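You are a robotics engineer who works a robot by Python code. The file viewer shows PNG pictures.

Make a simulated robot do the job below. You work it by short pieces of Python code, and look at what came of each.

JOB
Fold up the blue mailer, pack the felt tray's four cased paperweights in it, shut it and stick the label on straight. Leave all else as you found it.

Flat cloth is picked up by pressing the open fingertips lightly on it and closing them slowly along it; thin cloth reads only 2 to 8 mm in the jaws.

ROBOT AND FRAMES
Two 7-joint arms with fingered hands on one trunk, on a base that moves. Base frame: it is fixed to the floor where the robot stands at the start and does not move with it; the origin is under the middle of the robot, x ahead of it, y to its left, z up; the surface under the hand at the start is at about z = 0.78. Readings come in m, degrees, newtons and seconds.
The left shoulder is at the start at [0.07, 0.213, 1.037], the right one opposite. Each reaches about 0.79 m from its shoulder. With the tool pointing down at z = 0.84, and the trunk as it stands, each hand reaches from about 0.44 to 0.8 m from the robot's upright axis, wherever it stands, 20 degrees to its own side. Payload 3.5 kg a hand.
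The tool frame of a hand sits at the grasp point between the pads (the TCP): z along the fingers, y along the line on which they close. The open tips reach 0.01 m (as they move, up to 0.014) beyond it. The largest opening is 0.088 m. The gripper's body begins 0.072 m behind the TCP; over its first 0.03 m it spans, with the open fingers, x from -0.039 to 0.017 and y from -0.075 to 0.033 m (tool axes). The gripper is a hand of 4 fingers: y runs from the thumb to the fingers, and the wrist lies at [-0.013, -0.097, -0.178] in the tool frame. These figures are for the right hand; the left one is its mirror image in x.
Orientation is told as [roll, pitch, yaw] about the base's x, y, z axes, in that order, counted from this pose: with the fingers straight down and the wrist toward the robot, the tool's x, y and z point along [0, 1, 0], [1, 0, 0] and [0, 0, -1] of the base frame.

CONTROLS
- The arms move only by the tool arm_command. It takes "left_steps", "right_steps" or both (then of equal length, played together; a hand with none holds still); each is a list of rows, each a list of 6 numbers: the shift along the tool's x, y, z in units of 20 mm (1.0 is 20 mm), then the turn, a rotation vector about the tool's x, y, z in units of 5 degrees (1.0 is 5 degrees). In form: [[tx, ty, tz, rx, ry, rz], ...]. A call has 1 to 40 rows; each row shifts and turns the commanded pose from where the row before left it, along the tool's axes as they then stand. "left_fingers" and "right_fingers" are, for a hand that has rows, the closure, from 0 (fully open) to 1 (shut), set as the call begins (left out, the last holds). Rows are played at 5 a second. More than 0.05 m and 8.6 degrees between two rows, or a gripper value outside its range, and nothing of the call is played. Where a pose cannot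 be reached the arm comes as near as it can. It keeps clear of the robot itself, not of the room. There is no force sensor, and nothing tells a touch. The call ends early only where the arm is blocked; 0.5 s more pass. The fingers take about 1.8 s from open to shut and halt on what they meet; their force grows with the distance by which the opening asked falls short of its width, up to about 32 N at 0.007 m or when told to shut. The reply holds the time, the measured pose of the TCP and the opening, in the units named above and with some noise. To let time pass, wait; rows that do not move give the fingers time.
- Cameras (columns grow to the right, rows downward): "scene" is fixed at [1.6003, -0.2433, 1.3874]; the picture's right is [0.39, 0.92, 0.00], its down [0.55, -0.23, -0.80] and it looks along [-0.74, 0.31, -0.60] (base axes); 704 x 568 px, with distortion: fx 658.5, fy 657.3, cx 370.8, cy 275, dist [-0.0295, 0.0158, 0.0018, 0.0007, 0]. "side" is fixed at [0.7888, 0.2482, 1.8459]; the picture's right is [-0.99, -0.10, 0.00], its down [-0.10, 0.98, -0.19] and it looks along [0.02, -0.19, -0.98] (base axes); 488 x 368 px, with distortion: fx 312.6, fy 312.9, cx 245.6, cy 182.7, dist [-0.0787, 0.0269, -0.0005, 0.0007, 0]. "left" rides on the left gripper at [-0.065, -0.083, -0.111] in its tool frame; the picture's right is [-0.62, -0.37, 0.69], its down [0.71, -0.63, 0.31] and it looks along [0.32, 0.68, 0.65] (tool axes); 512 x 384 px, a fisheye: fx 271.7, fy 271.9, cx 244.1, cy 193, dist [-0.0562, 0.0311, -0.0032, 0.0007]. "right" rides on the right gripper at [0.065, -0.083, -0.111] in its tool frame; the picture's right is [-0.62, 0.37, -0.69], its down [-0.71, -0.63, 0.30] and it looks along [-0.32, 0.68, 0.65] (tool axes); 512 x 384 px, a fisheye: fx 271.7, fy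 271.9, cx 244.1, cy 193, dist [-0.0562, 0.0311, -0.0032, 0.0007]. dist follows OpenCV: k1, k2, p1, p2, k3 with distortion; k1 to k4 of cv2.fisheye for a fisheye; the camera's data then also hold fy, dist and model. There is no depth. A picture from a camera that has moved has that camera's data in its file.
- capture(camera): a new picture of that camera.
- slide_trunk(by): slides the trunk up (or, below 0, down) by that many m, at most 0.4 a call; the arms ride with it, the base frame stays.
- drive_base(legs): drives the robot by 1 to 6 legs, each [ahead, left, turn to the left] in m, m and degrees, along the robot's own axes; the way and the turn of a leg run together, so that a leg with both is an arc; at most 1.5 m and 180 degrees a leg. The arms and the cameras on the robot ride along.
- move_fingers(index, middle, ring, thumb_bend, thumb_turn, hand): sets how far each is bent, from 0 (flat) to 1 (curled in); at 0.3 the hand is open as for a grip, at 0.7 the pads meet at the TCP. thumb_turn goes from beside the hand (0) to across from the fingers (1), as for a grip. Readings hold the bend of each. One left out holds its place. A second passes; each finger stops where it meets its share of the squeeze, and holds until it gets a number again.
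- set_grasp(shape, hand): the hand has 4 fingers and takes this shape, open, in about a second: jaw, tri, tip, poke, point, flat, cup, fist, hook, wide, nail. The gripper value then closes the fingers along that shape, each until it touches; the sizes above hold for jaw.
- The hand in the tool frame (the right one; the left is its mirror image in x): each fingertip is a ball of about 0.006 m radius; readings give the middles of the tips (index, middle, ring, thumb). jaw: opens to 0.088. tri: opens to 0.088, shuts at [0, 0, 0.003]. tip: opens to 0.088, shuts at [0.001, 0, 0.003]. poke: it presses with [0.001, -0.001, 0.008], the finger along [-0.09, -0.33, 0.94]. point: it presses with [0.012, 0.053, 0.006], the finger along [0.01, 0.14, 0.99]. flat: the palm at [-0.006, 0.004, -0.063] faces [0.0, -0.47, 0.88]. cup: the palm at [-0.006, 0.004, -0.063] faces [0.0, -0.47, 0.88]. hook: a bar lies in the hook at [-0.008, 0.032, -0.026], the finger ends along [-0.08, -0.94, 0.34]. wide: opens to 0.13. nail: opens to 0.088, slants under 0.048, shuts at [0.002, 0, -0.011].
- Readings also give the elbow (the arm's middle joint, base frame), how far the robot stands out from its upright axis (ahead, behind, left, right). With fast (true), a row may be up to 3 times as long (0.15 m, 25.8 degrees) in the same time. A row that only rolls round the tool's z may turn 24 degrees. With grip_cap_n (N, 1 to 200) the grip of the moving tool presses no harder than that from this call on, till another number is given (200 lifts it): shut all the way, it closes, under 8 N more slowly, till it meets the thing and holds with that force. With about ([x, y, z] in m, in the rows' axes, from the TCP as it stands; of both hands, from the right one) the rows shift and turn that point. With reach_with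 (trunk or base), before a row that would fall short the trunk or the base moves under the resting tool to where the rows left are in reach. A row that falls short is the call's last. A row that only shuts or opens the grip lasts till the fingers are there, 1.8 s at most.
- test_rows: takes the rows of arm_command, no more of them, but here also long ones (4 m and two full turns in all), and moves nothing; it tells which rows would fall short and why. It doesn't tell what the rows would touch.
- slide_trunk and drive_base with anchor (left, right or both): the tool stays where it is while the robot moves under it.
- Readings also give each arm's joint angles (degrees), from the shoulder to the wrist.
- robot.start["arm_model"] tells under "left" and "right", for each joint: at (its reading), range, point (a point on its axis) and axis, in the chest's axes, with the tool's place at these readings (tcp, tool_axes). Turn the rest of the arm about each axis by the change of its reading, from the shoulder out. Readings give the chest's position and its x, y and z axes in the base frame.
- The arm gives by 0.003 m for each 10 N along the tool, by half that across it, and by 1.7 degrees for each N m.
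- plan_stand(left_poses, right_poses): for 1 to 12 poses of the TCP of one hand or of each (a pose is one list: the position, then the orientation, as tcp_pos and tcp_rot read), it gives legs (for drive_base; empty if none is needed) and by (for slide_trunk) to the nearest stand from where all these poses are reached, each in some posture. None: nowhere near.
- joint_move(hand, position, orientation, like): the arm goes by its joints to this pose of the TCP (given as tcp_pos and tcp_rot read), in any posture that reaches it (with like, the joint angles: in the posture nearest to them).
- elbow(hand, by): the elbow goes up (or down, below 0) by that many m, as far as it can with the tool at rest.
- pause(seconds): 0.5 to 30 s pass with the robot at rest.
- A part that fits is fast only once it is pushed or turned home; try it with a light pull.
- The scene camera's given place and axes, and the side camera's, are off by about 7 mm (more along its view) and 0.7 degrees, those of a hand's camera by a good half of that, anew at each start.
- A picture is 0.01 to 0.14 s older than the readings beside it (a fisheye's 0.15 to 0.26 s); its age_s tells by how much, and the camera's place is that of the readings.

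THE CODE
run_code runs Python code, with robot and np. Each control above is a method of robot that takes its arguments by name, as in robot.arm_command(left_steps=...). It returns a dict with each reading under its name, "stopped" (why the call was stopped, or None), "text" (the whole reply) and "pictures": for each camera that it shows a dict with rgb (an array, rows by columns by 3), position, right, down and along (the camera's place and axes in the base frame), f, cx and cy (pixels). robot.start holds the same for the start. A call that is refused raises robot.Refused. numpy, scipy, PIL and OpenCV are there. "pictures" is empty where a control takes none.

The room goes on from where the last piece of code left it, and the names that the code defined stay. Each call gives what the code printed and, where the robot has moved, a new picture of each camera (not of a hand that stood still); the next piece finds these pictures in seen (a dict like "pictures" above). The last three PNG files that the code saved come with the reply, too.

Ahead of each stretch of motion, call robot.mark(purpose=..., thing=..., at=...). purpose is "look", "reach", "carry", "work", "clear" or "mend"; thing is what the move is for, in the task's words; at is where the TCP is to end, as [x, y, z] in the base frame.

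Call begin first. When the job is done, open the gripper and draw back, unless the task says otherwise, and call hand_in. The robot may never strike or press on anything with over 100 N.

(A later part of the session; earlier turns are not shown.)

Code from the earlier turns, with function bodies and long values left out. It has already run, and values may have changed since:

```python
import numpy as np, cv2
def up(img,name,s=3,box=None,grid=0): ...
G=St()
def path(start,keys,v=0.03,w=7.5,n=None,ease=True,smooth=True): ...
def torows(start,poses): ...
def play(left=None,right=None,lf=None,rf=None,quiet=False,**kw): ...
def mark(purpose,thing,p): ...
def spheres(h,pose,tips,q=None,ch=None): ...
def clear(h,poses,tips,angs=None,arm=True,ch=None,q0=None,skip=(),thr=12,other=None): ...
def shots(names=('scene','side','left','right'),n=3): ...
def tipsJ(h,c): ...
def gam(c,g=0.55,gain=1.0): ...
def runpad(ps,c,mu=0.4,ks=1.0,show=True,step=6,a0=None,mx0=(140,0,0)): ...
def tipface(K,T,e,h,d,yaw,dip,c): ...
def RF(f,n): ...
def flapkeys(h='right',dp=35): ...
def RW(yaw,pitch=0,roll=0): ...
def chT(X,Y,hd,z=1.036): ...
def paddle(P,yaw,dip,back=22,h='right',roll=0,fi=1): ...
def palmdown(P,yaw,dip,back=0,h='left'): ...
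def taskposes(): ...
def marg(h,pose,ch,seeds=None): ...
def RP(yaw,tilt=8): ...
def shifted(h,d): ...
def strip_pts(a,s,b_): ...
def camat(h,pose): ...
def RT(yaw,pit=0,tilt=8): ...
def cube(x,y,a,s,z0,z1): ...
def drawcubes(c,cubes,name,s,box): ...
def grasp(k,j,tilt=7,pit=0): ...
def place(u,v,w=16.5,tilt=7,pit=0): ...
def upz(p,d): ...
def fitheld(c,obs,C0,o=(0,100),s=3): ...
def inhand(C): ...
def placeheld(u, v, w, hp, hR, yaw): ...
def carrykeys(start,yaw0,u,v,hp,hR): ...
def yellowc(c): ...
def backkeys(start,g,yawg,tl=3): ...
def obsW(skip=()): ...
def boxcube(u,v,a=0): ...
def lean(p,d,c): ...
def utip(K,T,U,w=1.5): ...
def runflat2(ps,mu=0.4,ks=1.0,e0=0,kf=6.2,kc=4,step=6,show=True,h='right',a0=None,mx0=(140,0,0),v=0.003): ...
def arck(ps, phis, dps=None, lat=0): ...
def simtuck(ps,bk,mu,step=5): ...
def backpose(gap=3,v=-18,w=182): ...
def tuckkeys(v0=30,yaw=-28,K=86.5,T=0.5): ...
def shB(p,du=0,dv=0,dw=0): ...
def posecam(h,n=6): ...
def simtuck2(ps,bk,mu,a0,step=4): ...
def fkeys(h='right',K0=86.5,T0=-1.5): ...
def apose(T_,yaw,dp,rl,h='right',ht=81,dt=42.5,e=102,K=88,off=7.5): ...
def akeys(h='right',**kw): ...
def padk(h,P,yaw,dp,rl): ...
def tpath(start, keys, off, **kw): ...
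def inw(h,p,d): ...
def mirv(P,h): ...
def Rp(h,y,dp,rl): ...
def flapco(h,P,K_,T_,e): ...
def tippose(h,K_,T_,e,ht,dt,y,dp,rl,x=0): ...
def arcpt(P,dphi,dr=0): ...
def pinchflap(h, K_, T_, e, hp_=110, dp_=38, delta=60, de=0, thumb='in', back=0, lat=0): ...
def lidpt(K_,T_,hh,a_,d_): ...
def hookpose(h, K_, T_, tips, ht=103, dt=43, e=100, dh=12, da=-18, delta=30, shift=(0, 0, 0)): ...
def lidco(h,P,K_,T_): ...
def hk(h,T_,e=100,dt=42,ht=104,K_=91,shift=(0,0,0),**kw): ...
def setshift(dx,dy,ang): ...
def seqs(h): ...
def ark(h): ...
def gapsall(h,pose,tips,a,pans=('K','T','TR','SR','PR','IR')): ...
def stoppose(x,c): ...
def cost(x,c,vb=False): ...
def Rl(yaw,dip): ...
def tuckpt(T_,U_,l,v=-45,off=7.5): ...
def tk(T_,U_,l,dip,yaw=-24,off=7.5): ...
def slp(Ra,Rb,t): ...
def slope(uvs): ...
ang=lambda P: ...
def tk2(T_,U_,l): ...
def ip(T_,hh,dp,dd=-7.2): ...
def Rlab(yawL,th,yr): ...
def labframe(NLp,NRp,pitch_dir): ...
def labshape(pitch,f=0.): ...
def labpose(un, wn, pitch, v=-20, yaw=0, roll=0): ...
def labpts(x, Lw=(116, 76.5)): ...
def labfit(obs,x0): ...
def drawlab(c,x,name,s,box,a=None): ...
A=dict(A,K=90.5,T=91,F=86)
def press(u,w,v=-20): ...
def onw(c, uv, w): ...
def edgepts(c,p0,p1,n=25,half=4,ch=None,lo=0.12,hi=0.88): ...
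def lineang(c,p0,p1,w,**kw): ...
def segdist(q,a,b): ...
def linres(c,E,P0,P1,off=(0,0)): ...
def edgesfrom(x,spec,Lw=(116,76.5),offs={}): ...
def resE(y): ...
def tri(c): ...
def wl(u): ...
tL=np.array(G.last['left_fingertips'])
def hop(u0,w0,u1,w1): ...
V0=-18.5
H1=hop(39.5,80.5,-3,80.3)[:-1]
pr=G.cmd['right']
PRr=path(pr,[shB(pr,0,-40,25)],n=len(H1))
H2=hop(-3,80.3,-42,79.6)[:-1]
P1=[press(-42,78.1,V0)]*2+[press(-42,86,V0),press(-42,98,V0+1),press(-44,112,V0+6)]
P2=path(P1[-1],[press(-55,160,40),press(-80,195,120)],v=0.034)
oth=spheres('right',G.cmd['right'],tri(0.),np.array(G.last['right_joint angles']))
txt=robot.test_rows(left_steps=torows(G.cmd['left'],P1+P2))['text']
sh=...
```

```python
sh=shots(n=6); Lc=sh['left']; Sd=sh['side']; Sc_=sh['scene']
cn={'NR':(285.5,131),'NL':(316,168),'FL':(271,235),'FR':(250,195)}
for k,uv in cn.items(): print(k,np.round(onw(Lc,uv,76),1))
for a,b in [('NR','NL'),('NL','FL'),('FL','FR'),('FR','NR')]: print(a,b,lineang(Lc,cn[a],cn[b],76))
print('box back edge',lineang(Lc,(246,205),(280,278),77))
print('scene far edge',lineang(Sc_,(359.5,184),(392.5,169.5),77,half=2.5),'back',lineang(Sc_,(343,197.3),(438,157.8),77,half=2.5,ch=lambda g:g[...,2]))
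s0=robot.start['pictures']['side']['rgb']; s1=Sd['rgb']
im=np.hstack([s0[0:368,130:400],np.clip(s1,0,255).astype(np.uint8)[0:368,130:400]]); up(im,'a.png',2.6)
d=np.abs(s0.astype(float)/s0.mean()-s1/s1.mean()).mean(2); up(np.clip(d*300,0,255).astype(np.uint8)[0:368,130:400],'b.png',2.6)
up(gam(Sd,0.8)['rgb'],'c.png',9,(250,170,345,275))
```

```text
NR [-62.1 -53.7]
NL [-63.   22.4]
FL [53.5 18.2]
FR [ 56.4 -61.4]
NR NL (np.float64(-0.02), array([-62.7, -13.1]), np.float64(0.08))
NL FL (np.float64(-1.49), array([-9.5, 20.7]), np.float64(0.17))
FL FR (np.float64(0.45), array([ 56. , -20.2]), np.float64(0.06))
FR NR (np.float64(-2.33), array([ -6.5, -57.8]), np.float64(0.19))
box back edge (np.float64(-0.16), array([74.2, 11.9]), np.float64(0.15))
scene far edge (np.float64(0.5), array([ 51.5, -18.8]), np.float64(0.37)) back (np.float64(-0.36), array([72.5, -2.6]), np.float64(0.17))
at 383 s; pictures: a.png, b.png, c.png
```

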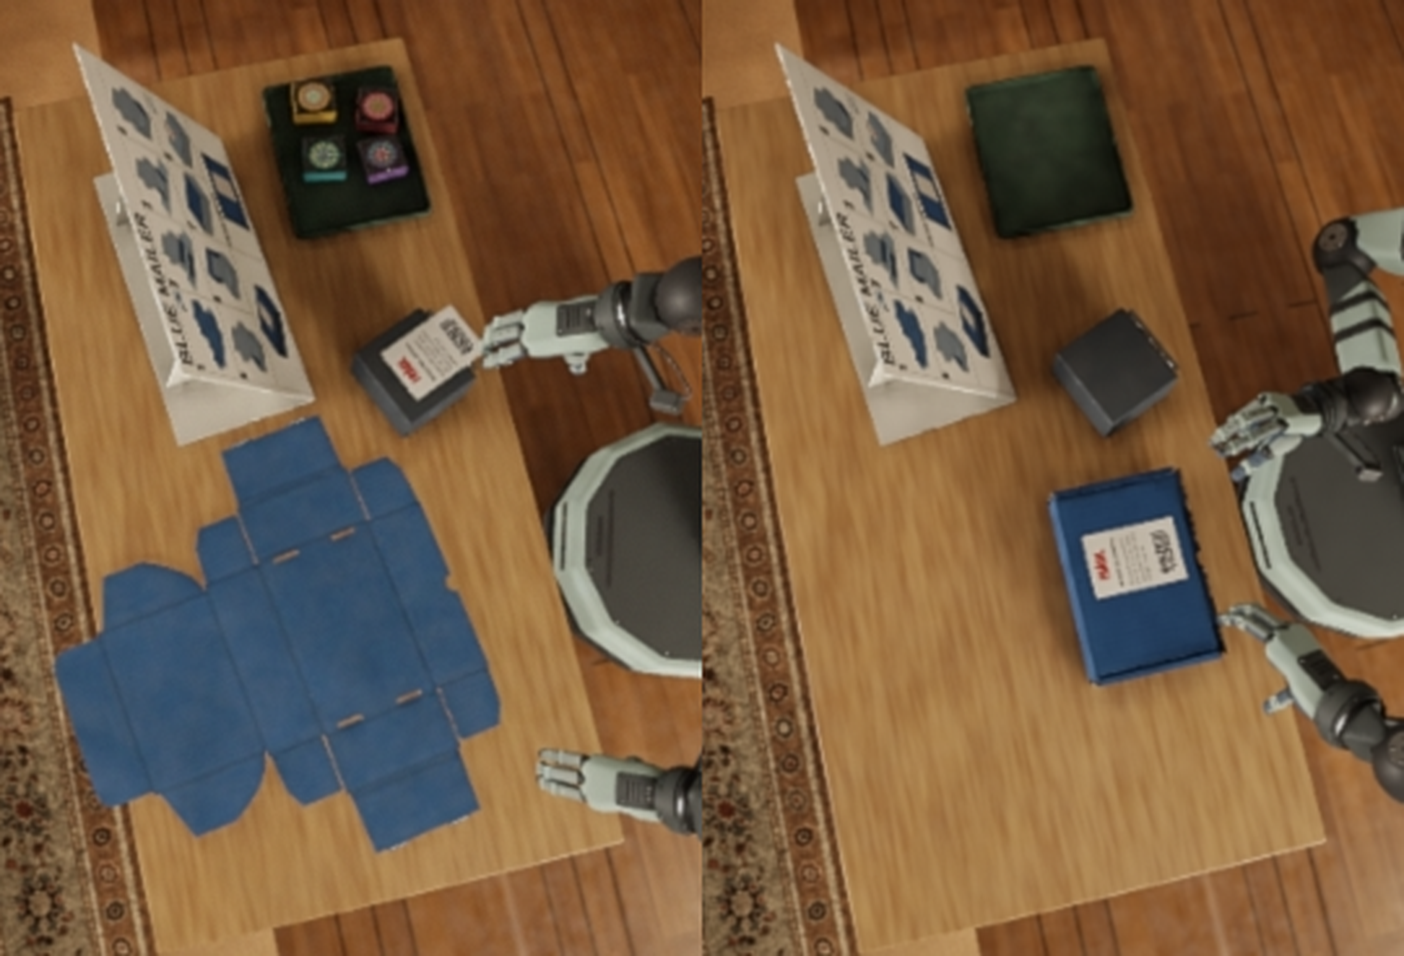

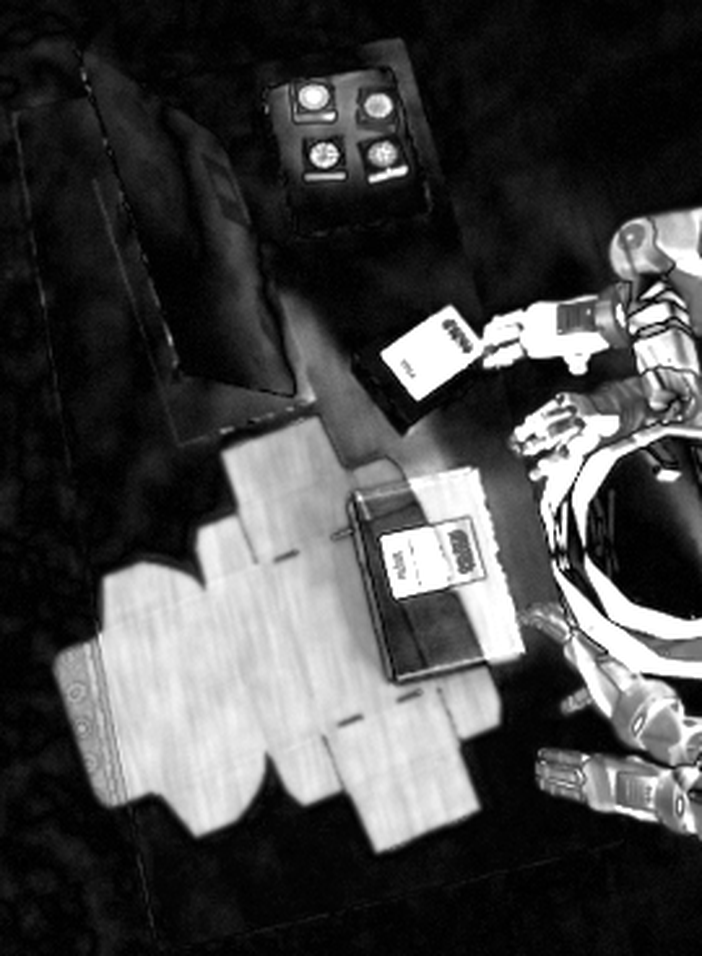

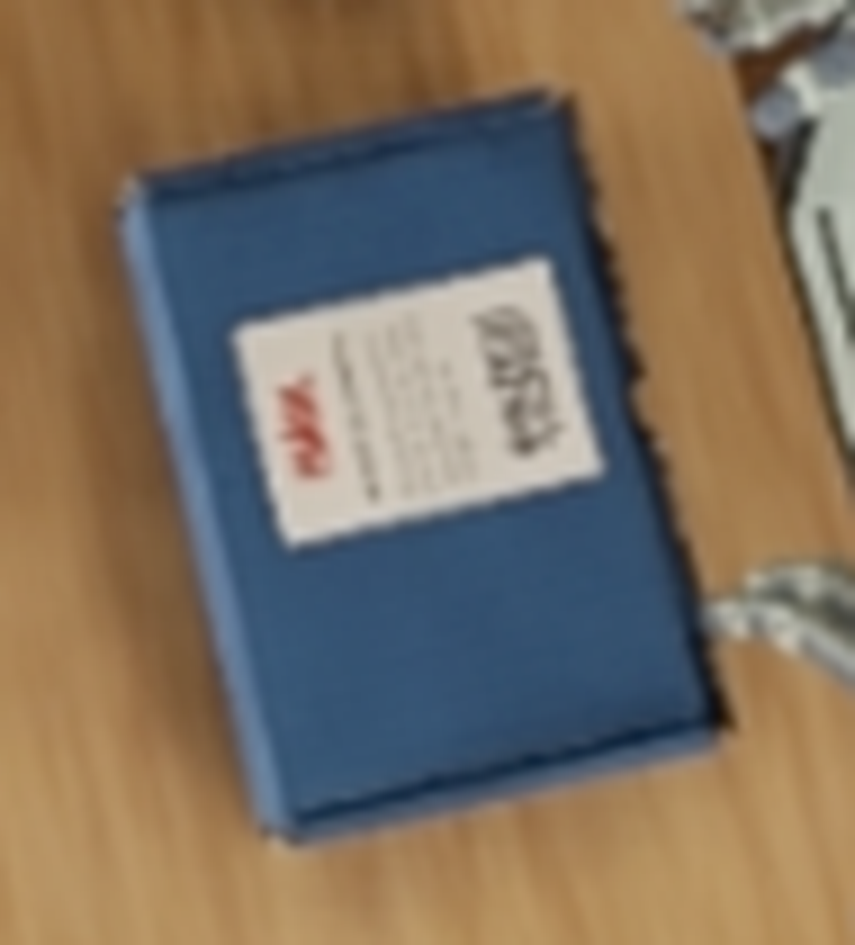

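Request:
hand_in()

```text
Handed in.
```

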